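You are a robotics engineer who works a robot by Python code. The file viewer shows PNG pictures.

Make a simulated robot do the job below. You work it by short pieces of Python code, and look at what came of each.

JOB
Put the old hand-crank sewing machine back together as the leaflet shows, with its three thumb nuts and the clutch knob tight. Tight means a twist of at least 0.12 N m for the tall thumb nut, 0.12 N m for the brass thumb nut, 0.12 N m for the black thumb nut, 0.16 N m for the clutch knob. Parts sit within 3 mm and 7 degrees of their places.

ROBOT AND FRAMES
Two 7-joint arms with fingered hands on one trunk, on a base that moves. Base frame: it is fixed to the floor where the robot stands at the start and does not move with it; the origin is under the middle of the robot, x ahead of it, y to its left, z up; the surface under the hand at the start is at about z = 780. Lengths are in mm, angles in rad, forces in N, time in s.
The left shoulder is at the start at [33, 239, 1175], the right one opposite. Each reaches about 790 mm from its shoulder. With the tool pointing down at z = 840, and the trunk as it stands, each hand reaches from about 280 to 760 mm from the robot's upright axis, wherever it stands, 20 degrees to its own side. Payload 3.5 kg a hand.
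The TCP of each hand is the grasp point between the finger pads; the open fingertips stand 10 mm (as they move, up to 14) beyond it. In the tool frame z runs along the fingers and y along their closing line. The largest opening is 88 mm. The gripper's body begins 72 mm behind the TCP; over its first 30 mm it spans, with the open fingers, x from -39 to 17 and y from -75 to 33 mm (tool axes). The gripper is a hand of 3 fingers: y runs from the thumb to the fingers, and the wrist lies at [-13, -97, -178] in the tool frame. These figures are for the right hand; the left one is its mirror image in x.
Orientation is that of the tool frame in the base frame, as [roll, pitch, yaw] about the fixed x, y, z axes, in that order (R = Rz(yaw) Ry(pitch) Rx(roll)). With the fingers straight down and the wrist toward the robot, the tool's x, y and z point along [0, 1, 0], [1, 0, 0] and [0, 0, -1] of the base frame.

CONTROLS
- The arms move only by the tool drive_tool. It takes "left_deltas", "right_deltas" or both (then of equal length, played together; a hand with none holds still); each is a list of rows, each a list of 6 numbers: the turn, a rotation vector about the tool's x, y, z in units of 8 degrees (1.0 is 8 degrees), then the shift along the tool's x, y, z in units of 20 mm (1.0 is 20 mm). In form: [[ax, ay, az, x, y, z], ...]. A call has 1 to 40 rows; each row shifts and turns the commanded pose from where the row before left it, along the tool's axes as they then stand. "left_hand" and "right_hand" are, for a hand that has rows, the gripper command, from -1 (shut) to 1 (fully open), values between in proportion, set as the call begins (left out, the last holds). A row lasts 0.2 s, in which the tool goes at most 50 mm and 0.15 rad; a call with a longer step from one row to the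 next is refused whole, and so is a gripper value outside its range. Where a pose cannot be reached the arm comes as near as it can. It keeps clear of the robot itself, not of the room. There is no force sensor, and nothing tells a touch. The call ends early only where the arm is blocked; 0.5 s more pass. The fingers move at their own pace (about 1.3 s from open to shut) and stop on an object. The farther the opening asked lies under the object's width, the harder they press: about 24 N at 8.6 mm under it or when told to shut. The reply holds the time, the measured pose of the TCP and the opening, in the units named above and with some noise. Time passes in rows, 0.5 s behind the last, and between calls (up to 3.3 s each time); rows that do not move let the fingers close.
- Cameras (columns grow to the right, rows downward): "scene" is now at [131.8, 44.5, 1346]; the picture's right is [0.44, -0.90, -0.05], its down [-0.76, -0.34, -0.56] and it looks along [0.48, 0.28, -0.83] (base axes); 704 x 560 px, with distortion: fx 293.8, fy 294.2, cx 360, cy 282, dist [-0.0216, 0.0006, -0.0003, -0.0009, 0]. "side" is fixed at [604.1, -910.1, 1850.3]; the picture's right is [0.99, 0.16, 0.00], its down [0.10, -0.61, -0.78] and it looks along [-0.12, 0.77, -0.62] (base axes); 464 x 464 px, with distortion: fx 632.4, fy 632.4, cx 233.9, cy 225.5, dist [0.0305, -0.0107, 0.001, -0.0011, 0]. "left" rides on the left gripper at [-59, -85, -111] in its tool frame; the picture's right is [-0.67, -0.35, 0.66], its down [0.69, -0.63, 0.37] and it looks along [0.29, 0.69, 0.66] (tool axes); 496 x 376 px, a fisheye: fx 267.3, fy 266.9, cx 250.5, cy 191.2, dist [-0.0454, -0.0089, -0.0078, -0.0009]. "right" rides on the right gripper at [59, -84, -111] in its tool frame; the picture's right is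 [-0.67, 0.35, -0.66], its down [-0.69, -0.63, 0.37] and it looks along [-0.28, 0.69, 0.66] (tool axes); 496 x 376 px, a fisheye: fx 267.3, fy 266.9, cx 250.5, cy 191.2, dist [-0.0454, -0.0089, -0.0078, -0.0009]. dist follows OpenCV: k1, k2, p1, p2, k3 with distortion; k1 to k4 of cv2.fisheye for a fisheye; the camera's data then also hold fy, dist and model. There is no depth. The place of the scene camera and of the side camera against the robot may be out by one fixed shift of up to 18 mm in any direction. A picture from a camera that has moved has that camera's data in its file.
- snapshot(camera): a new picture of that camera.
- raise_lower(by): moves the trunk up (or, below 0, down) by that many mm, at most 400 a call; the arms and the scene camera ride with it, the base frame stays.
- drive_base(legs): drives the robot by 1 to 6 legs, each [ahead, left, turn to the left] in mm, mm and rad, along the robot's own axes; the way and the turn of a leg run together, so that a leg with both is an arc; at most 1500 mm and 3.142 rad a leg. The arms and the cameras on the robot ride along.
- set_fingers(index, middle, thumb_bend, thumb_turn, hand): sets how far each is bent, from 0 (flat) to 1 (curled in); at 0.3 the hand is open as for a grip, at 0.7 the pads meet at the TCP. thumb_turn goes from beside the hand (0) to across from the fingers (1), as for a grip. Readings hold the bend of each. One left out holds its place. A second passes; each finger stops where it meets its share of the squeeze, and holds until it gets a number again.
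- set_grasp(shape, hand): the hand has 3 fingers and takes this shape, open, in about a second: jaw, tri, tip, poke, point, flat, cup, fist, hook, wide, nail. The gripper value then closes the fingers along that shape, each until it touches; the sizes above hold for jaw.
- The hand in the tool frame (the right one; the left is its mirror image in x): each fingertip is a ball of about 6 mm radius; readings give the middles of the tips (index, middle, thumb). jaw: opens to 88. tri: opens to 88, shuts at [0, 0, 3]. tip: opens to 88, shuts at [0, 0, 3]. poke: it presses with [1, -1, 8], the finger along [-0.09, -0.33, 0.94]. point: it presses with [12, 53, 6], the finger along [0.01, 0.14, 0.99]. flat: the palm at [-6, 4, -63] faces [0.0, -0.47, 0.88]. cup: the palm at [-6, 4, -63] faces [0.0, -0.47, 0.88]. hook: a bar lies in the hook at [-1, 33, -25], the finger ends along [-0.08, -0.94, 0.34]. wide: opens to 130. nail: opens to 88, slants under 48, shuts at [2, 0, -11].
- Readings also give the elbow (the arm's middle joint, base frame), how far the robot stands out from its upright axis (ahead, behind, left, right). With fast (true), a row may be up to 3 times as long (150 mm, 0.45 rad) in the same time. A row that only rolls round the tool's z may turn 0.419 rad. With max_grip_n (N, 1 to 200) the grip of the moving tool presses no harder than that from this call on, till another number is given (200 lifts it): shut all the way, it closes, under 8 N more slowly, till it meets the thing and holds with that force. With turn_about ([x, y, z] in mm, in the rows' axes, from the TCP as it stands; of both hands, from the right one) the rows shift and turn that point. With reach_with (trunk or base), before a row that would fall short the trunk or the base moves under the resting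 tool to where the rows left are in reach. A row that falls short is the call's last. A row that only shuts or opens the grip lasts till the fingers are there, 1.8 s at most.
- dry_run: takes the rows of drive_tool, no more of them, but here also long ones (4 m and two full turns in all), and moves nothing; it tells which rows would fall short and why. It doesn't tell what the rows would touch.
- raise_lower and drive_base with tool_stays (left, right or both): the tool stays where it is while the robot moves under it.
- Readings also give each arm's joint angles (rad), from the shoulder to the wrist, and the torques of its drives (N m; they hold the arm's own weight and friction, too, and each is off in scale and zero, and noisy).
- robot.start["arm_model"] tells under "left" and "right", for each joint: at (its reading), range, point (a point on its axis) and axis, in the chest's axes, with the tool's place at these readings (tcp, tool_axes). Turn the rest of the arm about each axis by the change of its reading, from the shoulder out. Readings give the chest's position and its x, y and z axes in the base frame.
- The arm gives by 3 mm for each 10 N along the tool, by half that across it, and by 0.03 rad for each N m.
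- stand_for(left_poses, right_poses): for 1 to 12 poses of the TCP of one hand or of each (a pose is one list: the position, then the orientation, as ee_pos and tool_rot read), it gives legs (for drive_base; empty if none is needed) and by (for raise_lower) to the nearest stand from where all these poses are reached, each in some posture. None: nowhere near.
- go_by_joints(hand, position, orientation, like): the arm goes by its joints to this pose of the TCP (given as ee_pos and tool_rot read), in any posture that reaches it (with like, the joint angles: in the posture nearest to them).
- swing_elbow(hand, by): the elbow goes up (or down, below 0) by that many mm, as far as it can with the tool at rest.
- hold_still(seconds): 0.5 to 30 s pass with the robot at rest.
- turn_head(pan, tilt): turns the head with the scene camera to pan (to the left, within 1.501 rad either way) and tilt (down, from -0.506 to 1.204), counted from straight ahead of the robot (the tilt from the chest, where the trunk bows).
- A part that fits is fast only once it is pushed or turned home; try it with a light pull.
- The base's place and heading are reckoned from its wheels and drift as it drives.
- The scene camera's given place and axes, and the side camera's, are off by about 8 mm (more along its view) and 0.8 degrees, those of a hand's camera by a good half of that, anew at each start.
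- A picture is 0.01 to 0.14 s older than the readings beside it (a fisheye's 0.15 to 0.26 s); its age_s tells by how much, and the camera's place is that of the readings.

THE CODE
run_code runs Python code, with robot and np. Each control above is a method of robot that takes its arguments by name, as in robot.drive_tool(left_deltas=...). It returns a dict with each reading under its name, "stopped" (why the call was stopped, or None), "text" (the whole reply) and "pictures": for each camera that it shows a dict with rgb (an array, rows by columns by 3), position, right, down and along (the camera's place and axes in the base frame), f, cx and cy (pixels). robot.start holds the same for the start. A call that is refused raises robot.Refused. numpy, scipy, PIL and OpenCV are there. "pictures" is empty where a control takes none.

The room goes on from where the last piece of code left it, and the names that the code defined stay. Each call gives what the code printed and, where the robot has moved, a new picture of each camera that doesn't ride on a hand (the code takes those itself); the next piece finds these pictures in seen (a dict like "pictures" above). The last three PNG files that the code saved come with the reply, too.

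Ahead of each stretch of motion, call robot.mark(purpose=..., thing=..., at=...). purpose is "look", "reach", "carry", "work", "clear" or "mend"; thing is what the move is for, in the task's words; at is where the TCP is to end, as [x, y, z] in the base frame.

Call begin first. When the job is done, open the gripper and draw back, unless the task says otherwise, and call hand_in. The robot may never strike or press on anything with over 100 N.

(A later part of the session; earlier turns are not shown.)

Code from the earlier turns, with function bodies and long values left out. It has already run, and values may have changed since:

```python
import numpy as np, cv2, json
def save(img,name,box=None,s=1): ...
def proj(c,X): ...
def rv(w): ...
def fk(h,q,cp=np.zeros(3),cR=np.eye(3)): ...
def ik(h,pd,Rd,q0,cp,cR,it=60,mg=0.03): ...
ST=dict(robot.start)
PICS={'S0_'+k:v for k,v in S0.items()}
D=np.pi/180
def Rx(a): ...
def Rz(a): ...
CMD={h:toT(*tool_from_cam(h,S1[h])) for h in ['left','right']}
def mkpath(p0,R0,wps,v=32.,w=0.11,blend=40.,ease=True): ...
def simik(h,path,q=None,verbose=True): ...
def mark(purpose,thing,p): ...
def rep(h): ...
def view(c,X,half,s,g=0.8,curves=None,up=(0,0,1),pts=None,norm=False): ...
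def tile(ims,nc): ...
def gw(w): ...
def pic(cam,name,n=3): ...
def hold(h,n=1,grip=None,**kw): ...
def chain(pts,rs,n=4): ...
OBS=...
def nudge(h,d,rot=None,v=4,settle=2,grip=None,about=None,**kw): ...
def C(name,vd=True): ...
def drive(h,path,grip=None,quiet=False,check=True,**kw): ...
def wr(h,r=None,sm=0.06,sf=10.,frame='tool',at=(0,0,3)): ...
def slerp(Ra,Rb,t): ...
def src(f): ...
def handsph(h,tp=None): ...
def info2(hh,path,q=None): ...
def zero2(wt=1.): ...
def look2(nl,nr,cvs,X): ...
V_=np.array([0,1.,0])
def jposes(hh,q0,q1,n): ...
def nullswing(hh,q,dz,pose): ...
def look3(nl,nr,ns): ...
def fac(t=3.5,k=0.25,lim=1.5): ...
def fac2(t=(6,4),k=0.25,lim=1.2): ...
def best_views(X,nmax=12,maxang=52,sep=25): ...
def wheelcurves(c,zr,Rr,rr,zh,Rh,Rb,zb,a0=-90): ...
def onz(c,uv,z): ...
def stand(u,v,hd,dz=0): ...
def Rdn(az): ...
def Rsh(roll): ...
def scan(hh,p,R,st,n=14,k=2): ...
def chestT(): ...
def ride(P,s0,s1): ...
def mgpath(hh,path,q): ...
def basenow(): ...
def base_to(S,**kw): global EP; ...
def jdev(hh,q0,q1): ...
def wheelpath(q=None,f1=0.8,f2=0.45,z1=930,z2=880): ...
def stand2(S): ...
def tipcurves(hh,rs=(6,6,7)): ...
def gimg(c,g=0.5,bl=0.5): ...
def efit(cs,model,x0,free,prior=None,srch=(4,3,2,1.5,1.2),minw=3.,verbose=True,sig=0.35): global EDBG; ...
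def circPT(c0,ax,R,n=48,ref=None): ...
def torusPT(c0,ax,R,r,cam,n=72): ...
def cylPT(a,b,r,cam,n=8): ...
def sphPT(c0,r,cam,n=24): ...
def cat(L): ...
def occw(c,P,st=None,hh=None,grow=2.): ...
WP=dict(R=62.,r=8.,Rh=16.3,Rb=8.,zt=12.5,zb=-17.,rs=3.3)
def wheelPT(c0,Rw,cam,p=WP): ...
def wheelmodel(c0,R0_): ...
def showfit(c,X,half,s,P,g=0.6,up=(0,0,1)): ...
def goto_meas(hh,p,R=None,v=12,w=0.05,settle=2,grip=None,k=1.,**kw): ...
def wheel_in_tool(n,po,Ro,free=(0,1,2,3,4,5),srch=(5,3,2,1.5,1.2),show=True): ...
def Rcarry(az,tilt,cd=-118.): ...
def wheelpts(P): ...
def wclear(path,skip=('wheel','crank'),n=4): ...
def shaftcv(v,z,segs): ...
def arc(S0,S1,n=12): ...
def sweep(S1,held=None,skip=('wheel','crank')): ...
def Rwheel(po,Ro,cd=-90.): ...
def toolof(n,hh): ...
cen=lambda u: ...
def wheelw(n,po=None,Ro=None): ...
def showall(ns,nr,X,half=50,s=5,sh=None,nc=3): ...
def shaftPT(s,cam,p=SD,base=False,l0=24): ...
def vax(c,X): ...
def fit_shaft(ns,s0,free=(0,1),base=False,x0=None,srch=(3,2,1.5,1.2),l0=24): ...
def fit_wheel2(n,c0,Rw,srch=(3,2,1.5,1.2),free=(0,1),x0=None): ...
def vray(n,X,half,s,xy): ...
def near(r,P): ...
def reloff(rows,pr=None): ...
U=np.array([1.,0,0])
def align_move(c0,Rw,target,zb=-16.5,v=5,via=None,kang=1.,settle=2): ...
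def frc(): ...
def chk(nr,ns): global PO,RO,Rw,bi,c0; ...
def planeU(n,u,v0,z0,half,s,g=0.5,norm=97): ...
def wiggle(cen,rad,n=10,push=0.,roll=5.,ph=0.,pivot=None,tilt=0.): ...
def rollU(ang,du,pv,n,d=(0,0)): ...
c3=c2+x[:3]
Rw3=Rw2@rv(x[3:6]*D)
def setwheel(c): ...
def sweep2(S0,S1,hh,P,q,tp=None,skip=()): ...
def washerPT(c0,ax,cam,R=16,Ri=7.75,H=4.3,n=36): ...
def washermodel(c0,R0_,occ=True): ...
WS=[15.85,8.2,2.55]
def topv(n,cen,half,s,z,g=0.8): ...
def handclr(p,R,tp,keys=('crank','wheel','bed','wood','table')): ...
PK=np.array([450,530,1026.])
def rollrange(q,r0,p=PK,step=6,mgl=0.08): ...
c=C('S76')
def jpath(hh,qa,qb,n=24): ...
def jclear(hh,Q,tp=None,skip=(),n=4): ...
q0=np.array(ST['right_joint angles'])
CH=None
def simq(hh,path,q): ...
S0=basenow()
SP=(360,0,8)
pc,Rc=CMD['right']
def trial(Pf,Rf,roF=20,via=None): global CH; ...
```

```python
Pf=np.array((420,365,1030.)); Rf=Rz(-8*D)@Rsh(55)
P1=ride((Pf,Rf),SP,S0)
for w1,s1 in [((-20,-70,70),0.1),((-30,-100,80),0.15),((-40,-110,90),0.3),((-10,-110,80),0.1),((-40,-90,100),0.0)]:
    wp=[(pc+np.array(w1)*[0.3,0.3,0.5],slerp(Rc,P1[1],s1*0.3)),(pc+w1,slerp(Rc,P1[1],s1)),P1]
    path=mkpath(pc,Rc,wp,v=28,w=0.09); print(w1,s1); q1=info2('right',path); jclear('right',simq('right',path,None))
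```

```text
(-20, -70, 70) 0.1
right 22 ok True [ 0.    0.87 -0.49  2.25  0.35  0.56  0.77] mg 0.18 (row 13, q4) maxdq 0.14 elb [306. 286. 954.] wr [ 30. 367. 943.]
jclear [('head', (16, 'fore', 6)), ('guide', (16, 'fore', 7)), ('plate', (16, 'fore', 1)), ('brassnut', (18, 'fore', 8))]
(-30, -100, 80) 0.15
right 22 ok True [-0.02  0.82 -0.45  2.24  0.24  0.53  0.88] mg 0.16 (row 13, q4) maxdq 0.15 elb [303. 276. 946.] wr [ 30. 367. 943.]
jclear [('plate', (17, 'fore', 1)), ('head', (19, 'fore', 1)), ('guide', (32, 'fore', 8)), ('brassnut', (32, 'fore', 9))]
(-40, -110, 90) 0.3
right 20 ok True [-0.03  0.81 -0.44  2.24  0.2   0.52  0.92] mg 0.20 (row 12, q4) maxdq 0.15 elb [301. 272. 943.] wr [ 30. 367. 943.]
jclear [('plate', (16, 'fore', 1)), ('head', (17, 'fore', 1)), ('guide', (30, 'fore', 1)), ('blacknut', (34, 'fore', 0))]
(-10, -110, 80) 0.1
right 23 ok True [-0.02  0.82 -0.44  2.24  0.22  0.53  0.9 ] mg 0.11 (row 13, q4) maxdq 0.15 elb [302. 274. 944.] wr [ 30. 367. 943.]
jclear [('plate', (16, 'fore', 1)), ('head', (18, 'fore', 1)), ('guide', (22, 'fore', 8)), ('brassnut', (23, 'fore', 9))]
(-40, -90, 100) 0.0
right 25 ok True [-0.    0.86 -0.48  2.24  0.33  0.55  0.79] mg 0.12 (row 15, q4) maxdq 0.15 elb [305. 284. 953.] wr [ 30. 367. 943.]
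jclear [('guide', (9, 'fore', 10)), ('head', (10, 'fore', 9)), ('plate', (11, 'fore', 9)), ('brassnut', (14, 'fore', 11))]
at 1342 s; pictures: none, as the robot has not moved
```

```python
w1=np.array((-30,-100,80.)); s1=0.15
wp=[(pc+w1*[0.3,0.3,0.5],slerp(Rc,P1[1],s1*0.3)),(pc+w1,slerp(Rc,P1[1],s1)),P1]
path=mkpath(pc,Rc,wp,v=28,w=0.09)
mark('carry','brass washer',(490,530,1026))
drive('right',path)
print(ST['right_fingertips']); sweep(SP,skip=())
pic('right','R213',3)
p,R=toolof('R213','right'); wt=np.array([-2,-1.07,2.34]); cw=p+R@wt
x=efit([C('R213')],washermodel(cw,R),np.r_[0,0,0,0,0,WS],[0,1,2,3,4],prior=[20,20,1.,20,20,1,1,1]); print(wt+x[:3])
save(view('R213',cw,40,7),'a.png')
```

```text
right t 1347.1 pos [-149.59   363.567 1031.   ] err [3.509 0.462 1.   ] rot err deg [-0.005 -0.011 -0.002] w 22.8 q [-0.03, 0.848, -0.442, 2.255, 0.269, 0.543, 0.864] elb [305. 274. 952.] chest z 1164.8
[[8.3, 15.9, 3.0], [-6.5, 18.7, 3.9], [0.3, -18.8, 2.7]]
(360, 0, 8) sweep [('tenstud', (34, 'r:palm', 6)), ('brassnut', (34, 'r:palm', 6)), ('guide', (45, 'r:palm', 5)), ('handle', (46, 'l:arm', 0))]
fit [-0.51  0.19  0.3   1.62  2.47 15.85  8.2   2.55] sd [0.57 0.74 0.96 1.25 1.23] n 29 / 48 med 0.30
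[-2.508 -0.879  2.639]
at 1347 s; pictures: scene, side, a.png
```

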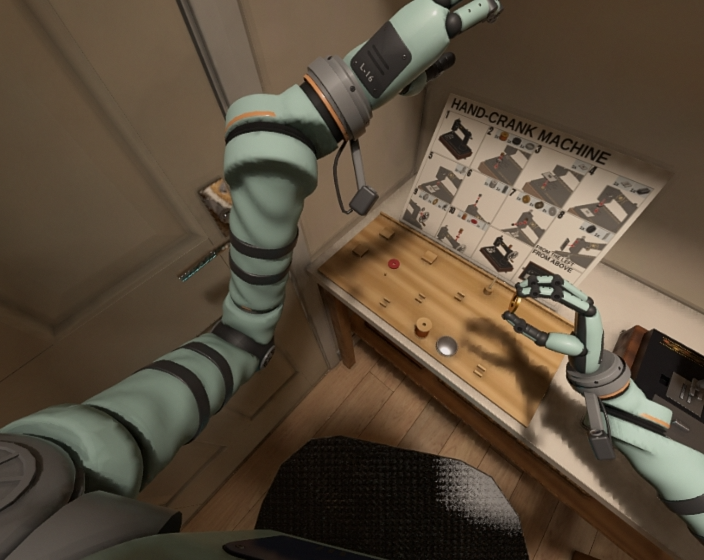

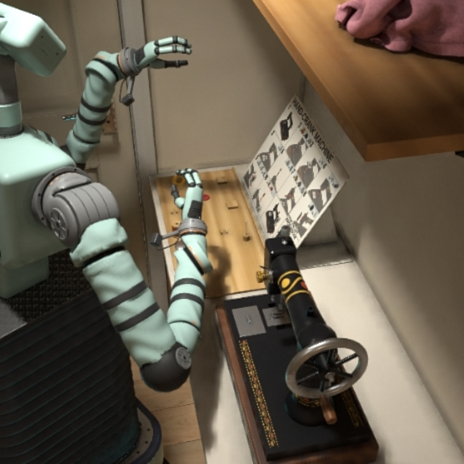

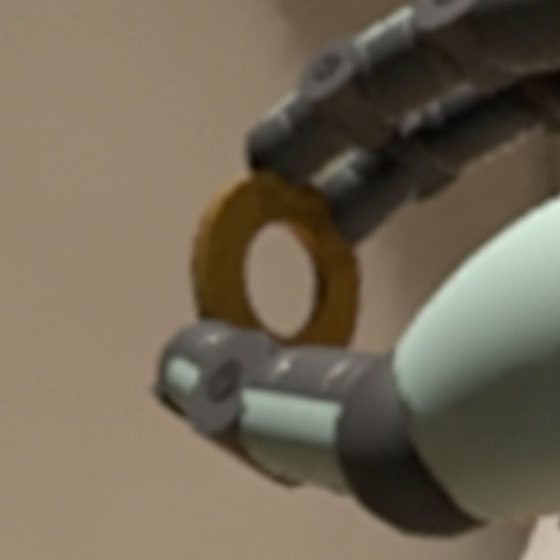

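```python
pic('scene','S79',4)
sweep((358,-14,8),skip=())
base_to((358,-14,8)); rep('right'); print(ST['right_fingertips'])
pic('right','R214',3); pic('scene','S80',3)
save(tile([view('R214',c3,110,3),view('S80',c3,110,3)],2),'a.png')
```

```text
(358, -14, 8) sweep [('tenstud', (41, 'r:palm', 6)), ('brassnut', (41, 'r:palm', 6)), ('handle', (46, 'l:arm', 0)), ('guide', (51, 'r:palm', 5))]
leg -160.8 -391.8 -0.411
base [361.6 -13.4   7.5] None
right t 1350.3 pos [ 428.179  354.543 1030.6  ] err [0. 0. 0.] rot err deg [0. 0. 0.] w 22.8 q [-0.026, 0.848, -0.442, 2.255, 0.271, 0.541, 0.864] elb [811.  89. 953.] chest z 1163.8
[[8.3, 15.9, 3.0], [-6.5, 18.7, 3.9], [0.3, -18.8, 2.7]]
at 1350 s; pictures: scene, side, a.png
```

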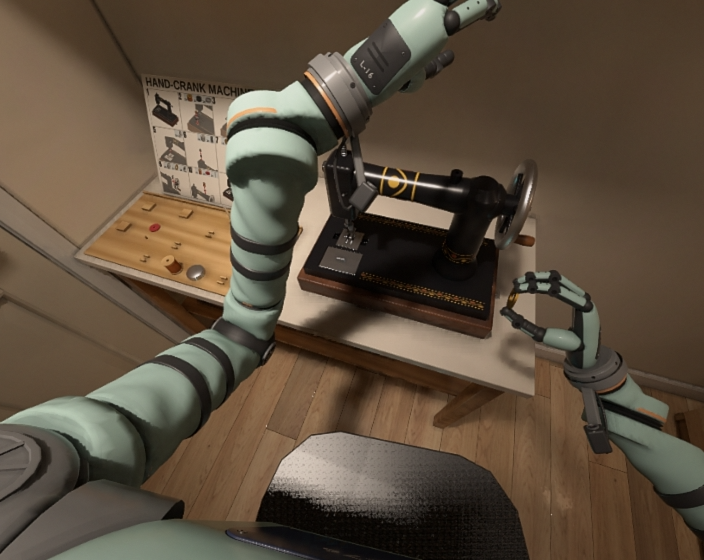

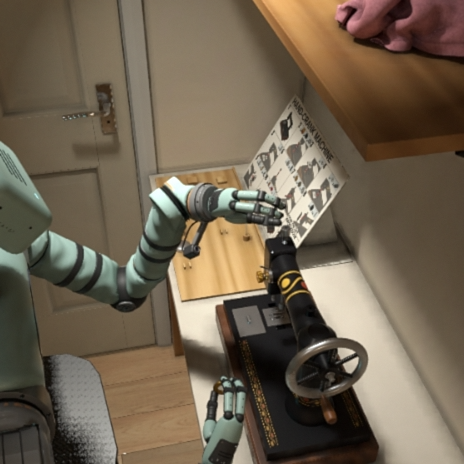

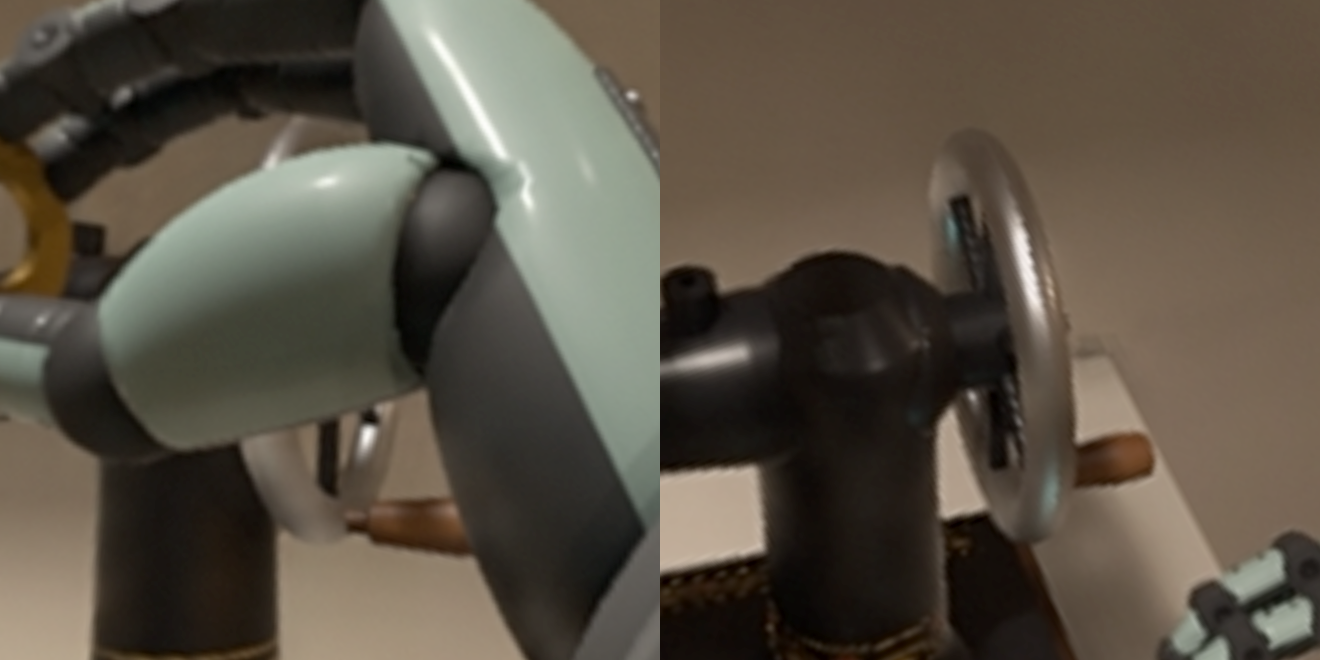

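```python
pc,Rc=CMD['right']; RF=Rsh(20)
path=mkpath(pc,Rc,[(np.array([495,450,1030.]),slerp(Rc,RF,0.5)),(np.array([482,528,1027.]),RF)],v=26,w=0.09)
info2('right',path); jclear('right',simq('right',path,None))
drive('right',path+[path[-1]]*2)
pic('right','R215',4)
x=efit([C('R215')],wheelmodel(c3,Rw3),np.zeros(6),range(6),srch=(10,7,4,3,2,1.5,1.2)); c4=c3+x[:3]; Rw4=Rw3@rv(x[3:6]*D); print(c4,Rw4[:,2])
P,T=wheelPT(c4,Rw4,C('R215')['position'],WP)
save(view('R215',c4+[15,0,0],85,5,curves=[P]),'a.png')
```

```text
right 10 ok True [ 0.53  1.16 -0.7   1.8   0.57  0.5   1.61] mg 0.27 (row 0, q4) maxdq 0.11 elb [ 835.  222. 1047.] wr [660. 441. 982.]
jclear [('shaft', (27, 'middle', 8)), ('hub', (39, 'middle', 9)), ('crank', (41, 'thumb', 9)), ('wheel', (45, 'middle', 3))]
right t 1352.8 pos [ 482.423  528.356 1027.1  ] err [0.423 0.356 0.1  ] rot err deg [0.042 0.016 0.449] w 22.8 q [0.527, 1.171, -0.705, 1.803, 0.571, 0.515, 1.607] elb [ 835.  222. 1053.] chest z 1164.4
fit [ 0.96  1.24 -0.15  0.92 -0.19  0.14] sd [0.23 0.12 0.08 0.22 0.24 0.15] n 203 / 270 med 0.27
[ 422.098  531.458 1026.253] [ 1.    -0.006  0.008]
at 1353 s; pictures: scene, side, a.png
```

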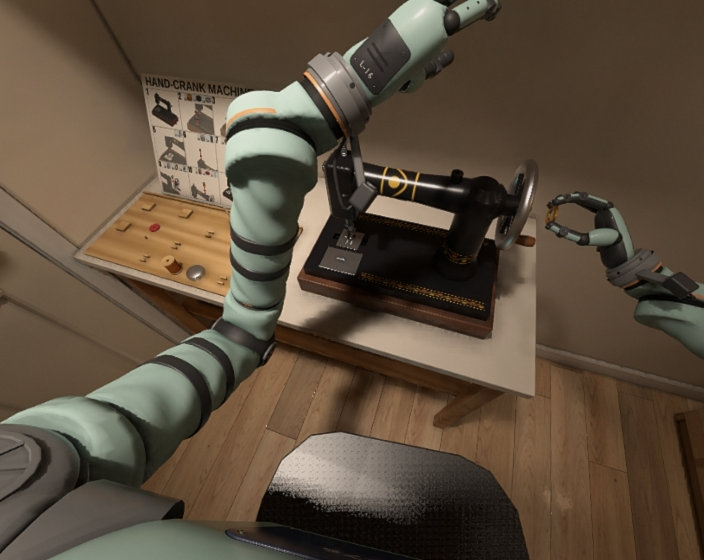

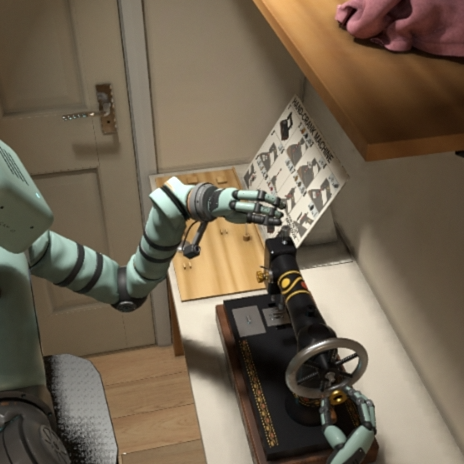

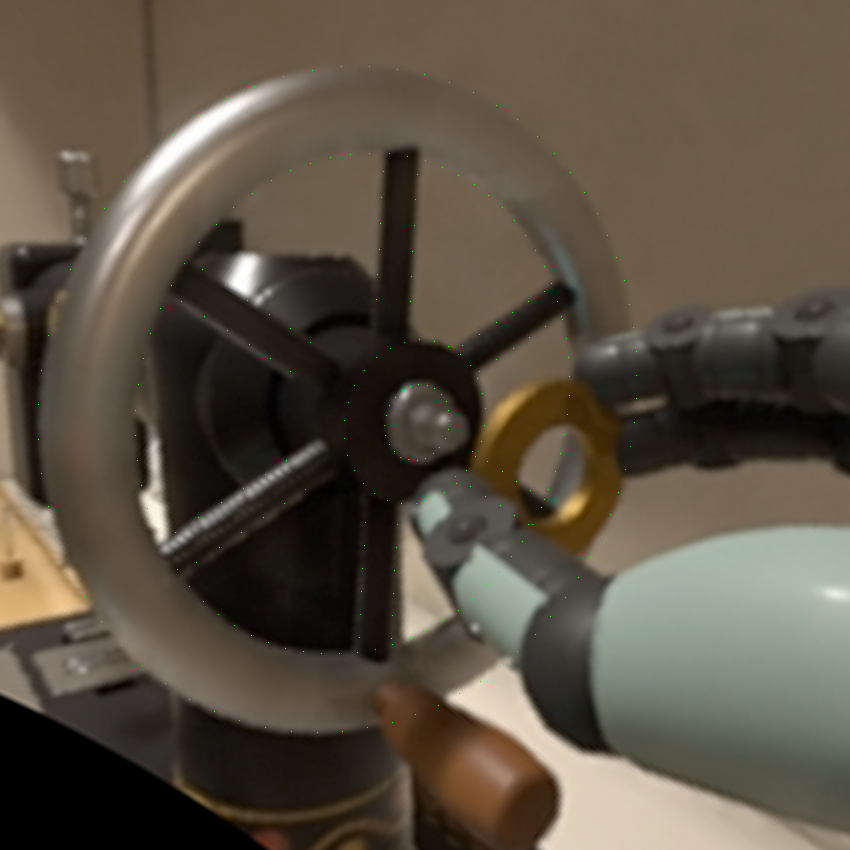

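```python
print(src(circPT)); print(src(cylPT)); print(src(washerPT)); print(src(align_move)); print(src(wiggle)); print(WP)
p,R=toolof('R215','right'); cw=p+R@wt
x=efit([C('R215')],washermodel(cw,R),np.r_[0,0,0,0,0,WS],[0,1,2,3,4],prior=[20,20,1.,20,20,1,1,1]); print(wt+x[:3], cw+R@x[:3],(R@rv(np.r_[x[3:5],0]*D))[:,2])
def ringU(u,r,cen=None,n=40):
    cen=c4 if cen is None else cen; a=np.linspace(0,2*np.pi,n,endpoint=False); return np.c_[np.full(n,u),cen[1]+r*np.cos(a),cen[2]+r*np.sin(a)]
save(tile([view('R215',c4+[20,0,0],22,16,norm=99.5),view('R215',c4+[20,0,0],22,16,norm=99.5,curves=[ringU(c4[0]+12,16.8),ringU(c4[0]+16.2,7.3),ringU(c4[0]+25.4,4)])],2),'a.png')
```

```text
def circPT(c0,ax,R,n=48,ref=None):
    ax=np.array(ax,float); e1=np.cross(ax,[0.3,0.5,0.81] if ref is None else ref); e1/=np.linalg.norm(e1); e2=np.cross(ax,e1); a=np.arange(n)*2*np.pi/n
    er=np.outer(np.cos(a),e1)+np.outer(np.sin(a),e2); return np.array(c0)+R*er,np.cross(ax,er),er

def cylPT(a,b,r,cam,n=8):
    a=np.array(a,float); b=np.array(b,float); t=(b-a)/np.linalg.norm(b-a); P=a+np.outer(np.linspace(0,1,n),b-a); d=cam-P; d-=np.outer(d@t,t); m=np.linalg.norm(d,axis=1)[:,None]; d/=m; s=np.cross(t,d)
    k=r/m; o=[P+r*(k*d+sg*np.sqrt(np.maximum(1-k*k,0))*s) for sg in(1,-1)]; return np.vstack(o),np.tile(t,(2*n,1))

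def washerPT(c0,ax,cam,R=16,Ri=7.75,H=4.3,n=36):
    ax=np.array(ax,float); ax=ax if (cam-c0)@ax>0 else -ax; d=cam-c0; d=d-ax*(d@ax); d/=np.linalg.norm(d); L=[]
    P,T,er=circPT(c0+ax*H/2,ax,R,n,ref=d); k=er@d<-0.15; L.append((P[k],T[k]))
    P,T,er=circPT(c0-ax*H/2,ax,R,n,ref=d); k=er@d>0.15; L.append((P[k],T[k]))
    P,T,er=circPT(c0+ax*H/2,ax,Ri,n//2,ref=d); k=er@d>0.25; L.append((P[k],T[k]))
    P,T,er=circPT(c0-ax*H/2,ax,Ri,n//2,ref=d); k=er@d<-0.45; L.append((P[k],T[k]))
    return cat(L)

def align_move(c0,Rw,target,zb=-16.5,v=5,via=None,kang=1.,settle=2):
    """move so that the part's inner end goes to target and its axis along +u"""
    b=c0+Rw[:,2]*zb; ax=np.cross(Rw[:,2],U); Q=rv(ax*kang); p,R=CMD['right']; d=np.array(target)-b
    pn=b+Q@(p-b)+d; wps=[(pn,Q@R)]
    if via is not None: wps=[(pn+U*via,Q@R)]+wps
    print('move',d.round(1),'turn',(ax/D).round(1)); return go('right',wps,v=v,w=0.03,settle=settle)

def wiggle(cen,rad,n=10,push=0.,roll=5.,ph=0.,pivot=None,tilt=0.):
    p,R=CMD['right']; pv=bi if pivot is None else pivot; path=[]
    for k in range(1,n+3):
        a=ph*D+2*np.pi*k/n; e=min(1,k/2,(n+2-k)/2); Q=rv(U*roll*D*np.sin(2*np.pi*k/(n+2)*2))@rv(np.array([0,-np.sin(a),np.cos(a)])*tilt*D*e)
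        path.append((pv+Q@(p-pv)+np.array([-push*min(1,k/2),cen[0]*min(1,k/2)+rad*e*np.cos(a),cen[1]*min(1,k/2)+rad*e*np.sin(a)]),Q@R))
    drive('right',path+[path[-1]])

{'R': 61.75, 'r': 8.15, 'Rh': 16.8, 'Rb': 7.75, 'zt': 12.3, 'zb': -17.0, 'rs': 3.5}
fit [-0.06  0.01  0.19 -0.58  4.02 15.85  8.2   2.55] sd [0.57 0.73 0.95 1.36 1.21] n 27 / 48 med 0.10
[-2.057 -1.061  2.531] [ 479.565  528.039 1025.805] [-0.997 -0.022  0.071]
at 1353 s; pictures: a.png
```

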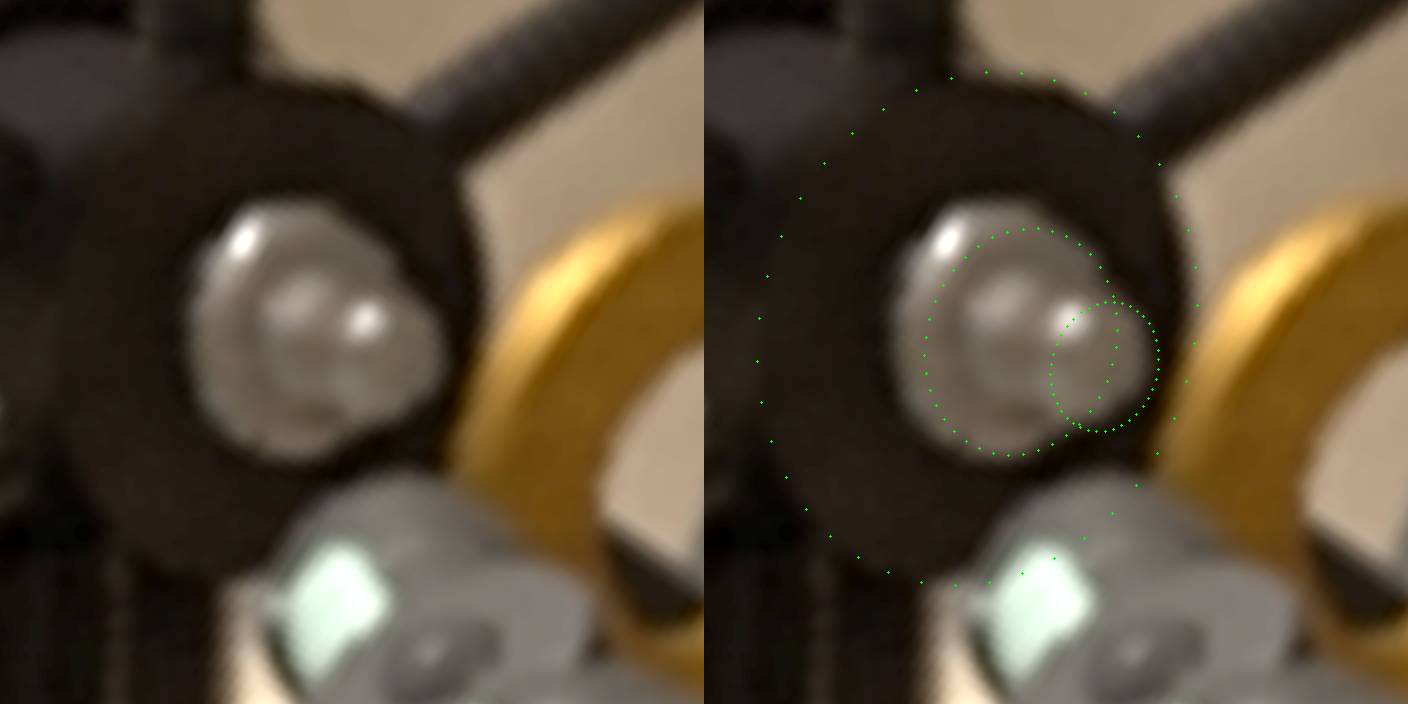

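```python
cwm=cw+R@x[:3]; Rwm=R@rv(np.r_[x[3:5],0]*D)@Rx(np.pi)
mark('carry','brass washer',(438,532,1028))
align_move(cwm,Rwm,(443,531.2,1026.9),zb=0,v=9,via=14,kang=0.7,settle=3)
def lookw(n,cg):
    global wt,c4,Rw4
    pic('right',n,4); p,R=toolof(n,'right'); cw=p+R@wt
    x=efit([C(n)],wheelmodel(c4,Rw4),np.zeros(6),range(6)); cc=c4+x[:3]; RR=Rw4@rv(x[3:6]*D)
    x=efit([C(n)],washermodel(cw,R),np.r_[0,0,0,0,0,WS],[0,1,2,3,4],prior=[20,20,0.7,20,20,1,1,1])
    cwm=cw+R@x[:3]; Rwm=R@rv(np.r_[x[3:5],0]*D)@Rx(np.pi)
    print('wheel',cc,RR[:,2],'washer tool',wt+x[:3],'washer',cwm,Rwm[:,2],'rel',cwm-cc)
    Pw=washerPT(cwm,Rwm[:,2],C(n)['position'],*WS)[0]
    save(tile([view(n,cc+[18,0,0],28,12,norm=99.5),view(n,cc+[18,0,0],28,12,norm=99.5,curves=[ringU(cc[0]+12,16.8,cc),ringU(cc[0]+15,7.7,cc),ringU(cc[0]+24.4,4,cc),Pw])],2),'a.png')
    return cc,RR,cwm,Rwm
cc,RR,cwm,Rwm=lookw('R216',None); print(wr('right',frame='table'))
```

```text
move [-36.6   3.2   1.1] turn [ 0.  -4.  -1.3]
right t 1354.9 pos [ 446.138  531.254 1028.9  ] err [0.766 0.131 0.686] rot err deg [0.024 0.165 0.122] w 22.8 q [0.548, 1.086, -0.672, 1.85, 0.634, 0.321, 1.567] elb [ 821.  235. 1034.] chest z 1164.4
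fit [-0.58  0.06 -0.03 -0.69  0.43  0.12] sd [0.16 0.11 0.08 0.2  0.18 0.14] n 160 / 270 med 0.28
fit [-0.31 -0.35 -0.06  1.92  0.76 15.85  8.2   2.55] sd [0.4  0.53 0.68 1.12 1.12] n 29 / 48 med 0.18
wheel [ 421.517  531.517 1026.228] [1.    0.006 0.   ] washer tool [-2.313 -1.416  2.284] washer [ 443.357  530.777 1027.496] [0.999 0.024 0.046] rel [21.84  -0.74   1.269]
(array([ 1.1, -0.2, -0. ]), array([-0.016, -0.   ,  0.023]), 0.055)
at 1355 s; pictures: scene, side, a.png
```

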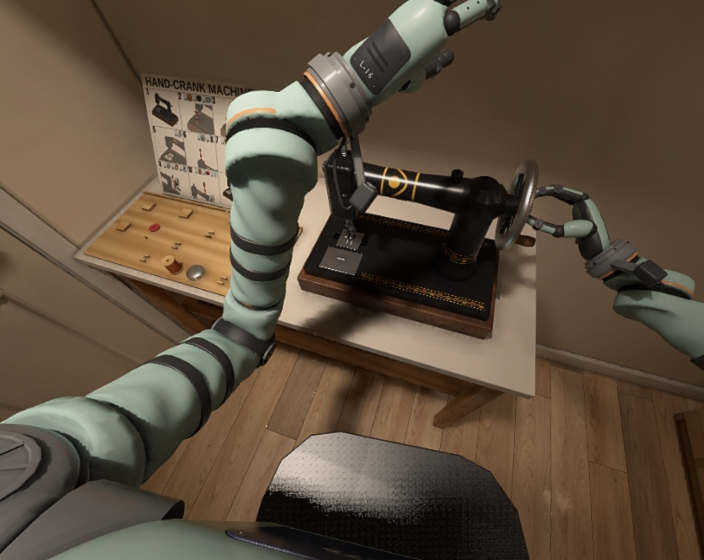

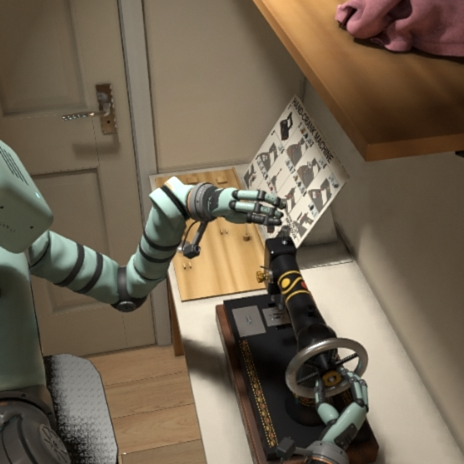

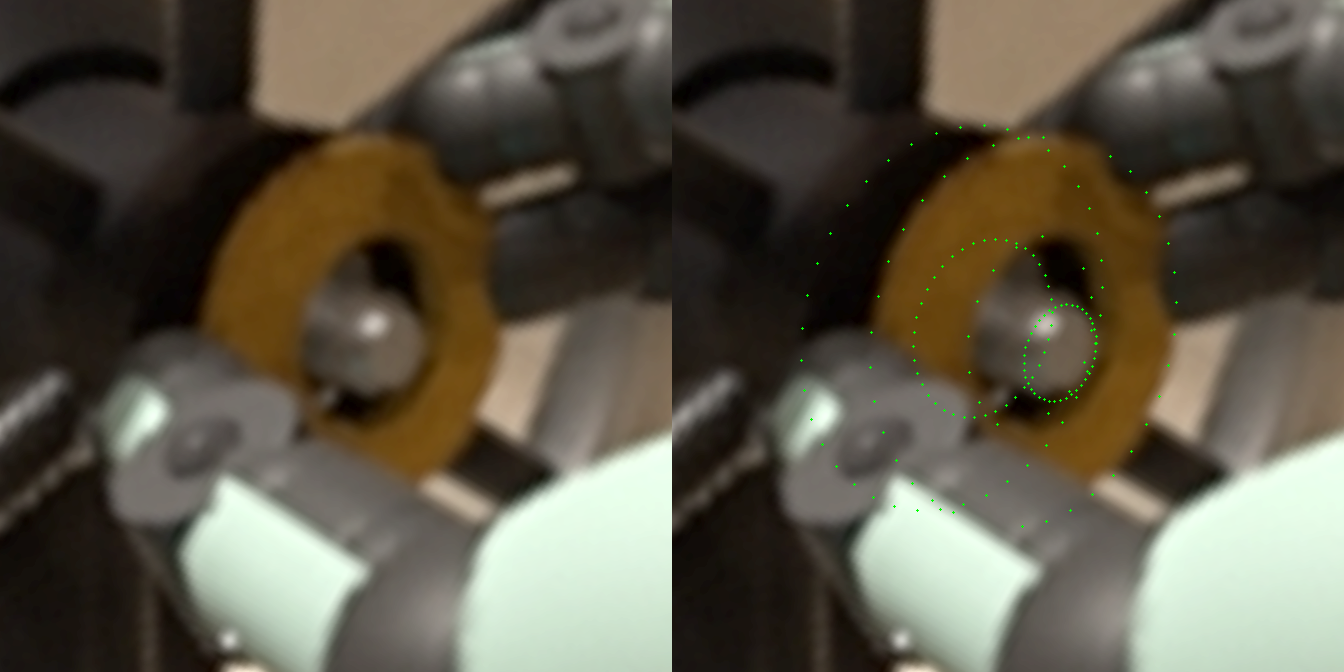

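```python
XS=np.array([438,530,1026.])
L=[]
for n in PICS:
    try: c=C(n)
    except Exception: continue
    d=XS-c['position']; r=np.linalg.norm(d); a=np.arccos(d@c['along']/r)/D
    q=proj(c,XS[None])[0]; H_,W_=c['rgb'].shape[:2]
    if a<65 and 10<q[0]<W_-10 and 10<q[1]<H_-10 and r/c['f']<1.3: L.append((n,round(r/c['f'],2),round(np.arccos(-d[0]/r)/D)))
print(L)
```

```text
[('R1', np.float64(1.0), 120), ('R2', np.float64(1.01), 120), ('R3', np.float64(1.01), 120), ('R4', np.float64(1.01), 121), ('R5', np.float64(1.01), 121), ('R6', np.float64(1.01), 121), ('R7', np.float64(1.01), 121), ('R8', np.float64(1.01), 121), ('R9', np.float64(1.01), 121), ('R10', np.float64(1.01), 121), ('R11', np.float64(1.01), 121), ('R12', np.float64(1.01), 121), ('R13', np.float64(1.01), 121), ('R14', np.float64(1.01), 121), ('R15', np.float64(1.01), 121), ('R16', np.float64(1.01), 121), ('R17', np.float64(1.01), 121), ('R18', np.float64(1.01), 121), ('R19', np.float64(1.01), 121), ('R20', np.float64(1.01), 121), ('R21', np.float64(1.01), 121), ('R22', np.float64(1.01), 121), ('R23', np.float64(1.01), 121), ('R24', np.float64(1.01), 121), ('R25', np.float64(1.01), 121), ('R26', np.float64(1.01), 121), ('R27', np.float64(1.01), 121), ('R28', np.float64(1.01), 121), ('R29', np.float64(1.01), 121), ('R30', np.float64(1.01), 121), ('R31', np.float64(1.01), 121), ('R32', np.float64(1.01), 121), ('R33', np.float64(1.01), 121), ('R34', np.float64(1.01), 121), ('R35', np.float64(1.01), 121), ('R36', np.float64(1.01), 121), ('R37', np.float64(1.01), 121), ('R38', np.float64(1.01), 121), ('R39', np.float64(1.01), 121), ('R40', np.float64(1.01), 121), ('L91', np.float64(1.29), 143), ('L92', np.float64(1.29), 143), ('L162', np.float64(1.3), 148), ('L163', np.float64(1.24), 145), ('L164', np.float64(1.19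), 143), ('L165', np.float64(1.19), 143), ('L171', np.float64(1.29), 146), ('L172', np.float64(1.29), 147), ('L174', np.float64(1.28), 147), ('L176', np.float64(1.21), 144), ('R183', np.float64(1.14), 116), ('R184', np.float64(1.16), 116), ('R185', np.float64(0.72), 26), ('R186', np.float64(0.64), 26), ('R187', np.float64(0.59), 28), ('R188', np.float64(0.59), 29), ('R189', np.float64(0.6), 25), ('R190', np.float64(0.59), 27), ('R191', np.float64(0.6), 28), ('R192', np.float64(0.6), 27), ('R193', np.float64(0.59), 27), ('R194', np.float64(0.54), 30), ('R195', np.float64(0.51), 32), ('R196', np.float64(0.5), 34), ('R197', np.float64(0.6), 39), ('R198', np.float64(0.57), 41), ('R199', np.float64(0.58), 42), ('R200', np.float64(0.7), 35), ('R214', np.float64(1.14), 73), ('R215', np.float64(0.7), 34), ('R216', np.float64(0.59), 43)]
at 1355 s; pictures: none, as the robot has not moved
```

```python
ims=[view(n,XS-[3,0,0],24,8,norm=99.7) for n in ['R183','R184','R185','R186','R197','R198','R199','R200','R215']]+[view(n,XS+[5,-5,0],24,8,norm=99.7) for n in ['R10','R30','L164']]
save(tile(ims,4),'a.png')
```

```text
at 1355 s; pictures: a.png
```

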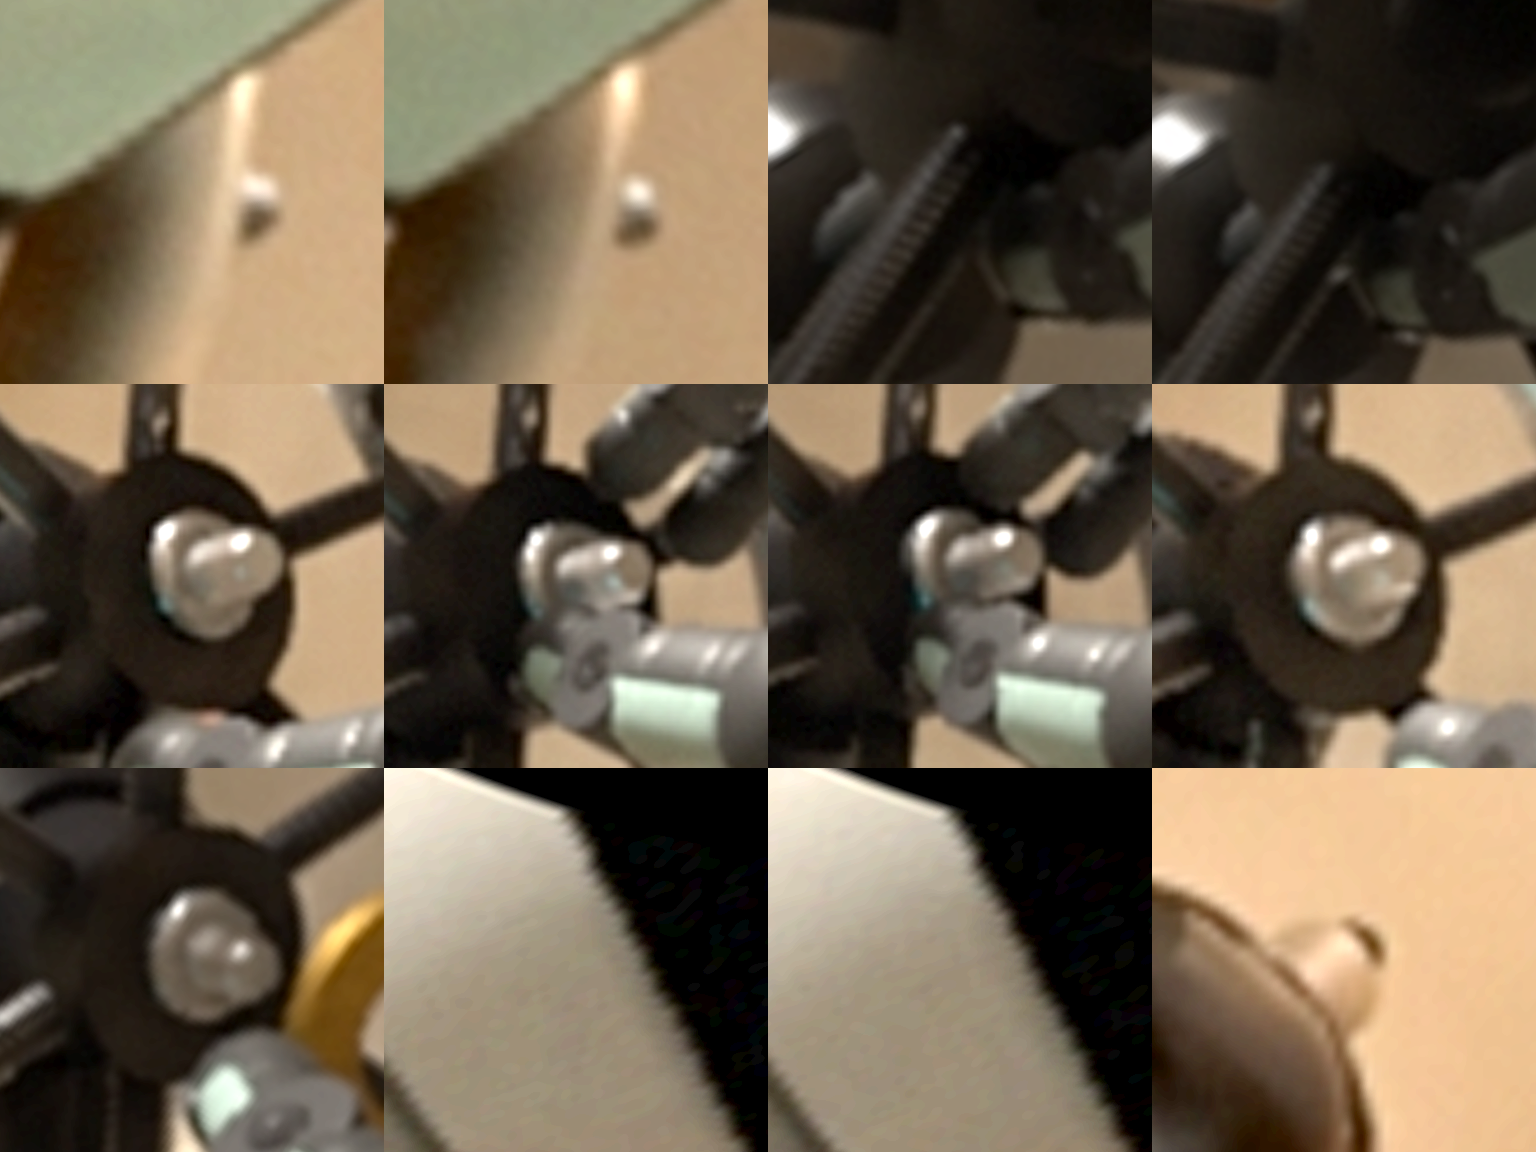

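```python
zero2(1.)
align_move(cwm,Rwm,cc+[17.5,-0.2,0.5],zb=0,v=2.5,kang=0.4,settle=2)
print(wr('right',frame='table'))
hold('right',2,max_grip_n=2.0); print(ST['right_fingertips'],wr('right',frame='table'))
cc,RR,cwm,Rwm=lookw('R217',None)
```

```text
move [-4.3  0.5 -0.8] turn [ 0.   2.6 -1.4]
right t 1356.2 pos [ 441.76   531.824 1026.7  ] err [ 0.711  0.181 -0.708] rot err deg [ 0.279 -0.273  0.27 ] w 22.8 q [0.536, 1.058, -0.654, 1.848, 0.637, 0.311, 1.55] elb [ 816.  231. 1027.] chest z 1164.4
(array([ 2.4, -0.7, -0.5]), array([-0.   , -0.011, -0.044]), 0.055)
right t 1357.0 pos [ 441.573  531.895 1026.8  ] err [ 0.524  0.251 -0.608] rot err deg [ 0.279 -0.273  0.27 ] w 23.9 q [0.536, 1.058, -0.654, 1.848, 0.637, 0.311, 1.55] elb [ 816.  231. 1027.] chest z 1164.4
[[6.9, 16.0, 3.0], [-6.5, 18.7, 3.9], [0.4, -20.2, 2.0]] (array([ 1.5, -0.5,  0. ]), array([ 0.003, -0.007,  0.007]), 0.055)
fit [-0.9  -0.73 -1.53 -0.38  0.13  0.09] sd [0.15 0.11 0.08 0.2  0.17 0.14] n 168 / 270 med 0.28
fit [-0.88 -0.97 -0.05  6.35 -1.28 15.85  8.2   2.55] sd [0.4  0.55 0.68 1.26 1.24] n 30 / 48 med 0.25
wheel [ 421.195  530.726 1024.718] [1.    0.001 0.006] washer tool [-2.879 -2.042  2.288] washer [ 439.55   529.874 1024.768] [0.993 0.075 0.094] rel [18.355 -0.852  0.049]
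at 1357 s; pictures: scene, side, a.png
```

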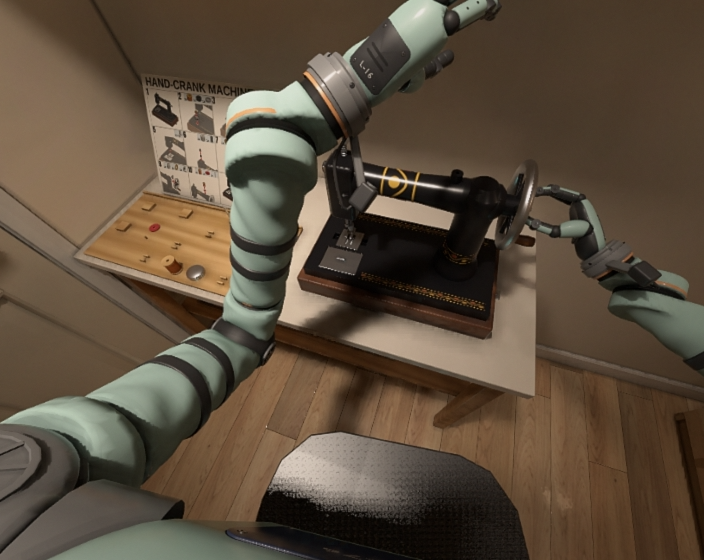

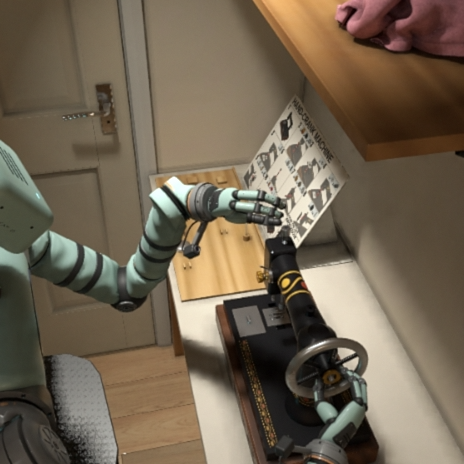

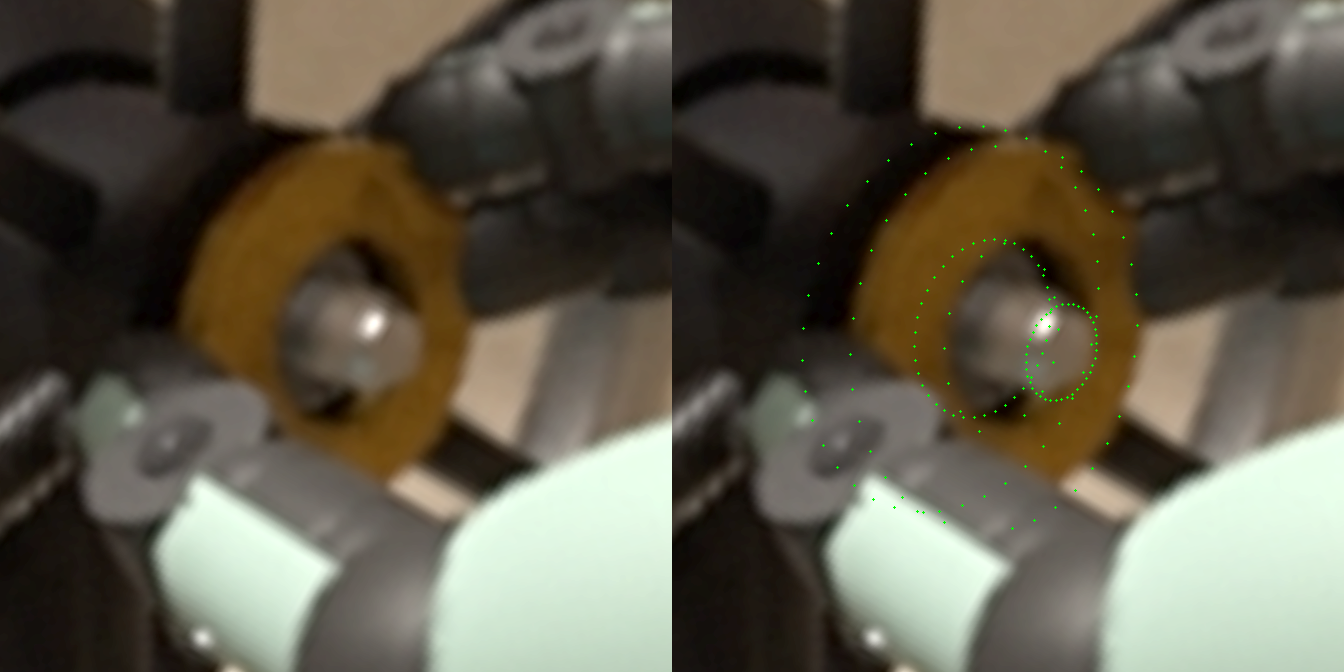

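```python
mark('work','brass washer',CMD['right'][0]+[4.5,0,-3])
nudge('right',[0.7,0,-2.6],v=2,settle=0)
hold('right',2,grip=gw(33),max_grip_n=200)
nudge('right',[4.3,0,0],v=3,settle=2)
print(ST['right_fingertips'],wr('right',frame='table'))
n='R218'; pic('right',n,4); p,R=toolof(n,'right')
x=efit([C(n)],wheelmodel(c4,Rw4),np.zeros(6),range(6)); cc=c4+x[:3]
def fitw(n,cc,rel,pr=(20,20,20),tp=10,show=True):
    R0_=np.c_[V_,[0,0,1.],U]; c0=cc+np.array(rel,float)
    x=efit([C(n)],washermodel(c0,R0_),np.r_[0,0,0,0,0,WS],[0,1,2,3,4],prior=[pr[1],pr[2],pr[0],tp,tp,1,1,1],srch=(5,4,3,2,1.5,1.2))
    cwm=c0+R0_@x[:3]; Rwm=R0_@rv(np.r_[x[3:5],0]*D); p,R=toolof(n,'right')
    print('washer rel',cwm-cc,'normal',Rwm[:,2],'in tool',(cwm-p)@R)
    Pw=washerPT(cwm,Rwm[:,2],C(n)['position'],*WS)[0]
    if show: save(tile([view(n,cc+[18,0,0],28,12,norm=99.5),view(n,cc+[18,0,0],28,12,norm=99.5,curves=[ringU(cc[0]+12,16.8,cc),ringU(cc[0]+24.4,4,cc),Pw])],2),'a.png')
    return cwm,Rwm
cwm,Rwm=fitw(n,cc,(18.5,-0.2,-3.2),pr=(20,0.7,1.0))
```

```text
right t 1357.6 pos [ 441.585  531.356 1025.6  ] err [-0.164 -0.288  0.792] rot err deg [ 0.234 -0.168  0.231] w 23.9 q [0.539, 1.056, -0.661, 1.84, 0.632, 0.321, 1.55] elb [ 816.  227. 1025.] chest z 1164.4
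right t 1359.0 pos [ 441.397  531.426 1025.2  ] err [-0.351 -0.218  0.392] rot err deg [ 0.234 -0.168  0.231] w 34.2 q [0.538, 1.054, -0.661, 1.84, 0.632, 0.319, 1.548] elb [ 812.  230. 1022.] chest z 1164.4
right t 1359.9 pos [ 446.242  532.39  1024.3  ] err [ 0.194  0.746 -0.508] rot err deg [ 0.177 -0.161  0.231] w 34.2 q [0.538, 1.068, -0.667, 1.834, 0.627, 0.337, 1.553] elb [ 815.  229. 1027.] chest z 1164.4
[[6.8, 22.6, 2.9], [-6.5, 22.7, 3.0], [0.3, -24.6, 2.0]] (array([ 0.6, -0.5,  0.2]), array([-0.002, -0.013, -0.044]), 0.055)
fit [ 0.44 -0.47 -1.65 -0.41  0.26 -0.26] sd [0.14 0.11 0.07 0.19 0.18 0.12] n 187 / 270 med 0.21
fit [ 0.04 -0.44 -0.68 -1.85  1.69 15.85  8.2   2.55] sd [0.65 0.25 0.74 1.27 0.88] n 33 / 48 med 0.22
washer rel [17.824 -0.164 -3.644] normal [0.999 0.029 0.032] in tool [-2.776 -2.554  6.936]
at 1360 s; pictures: scene, side, a.png
```

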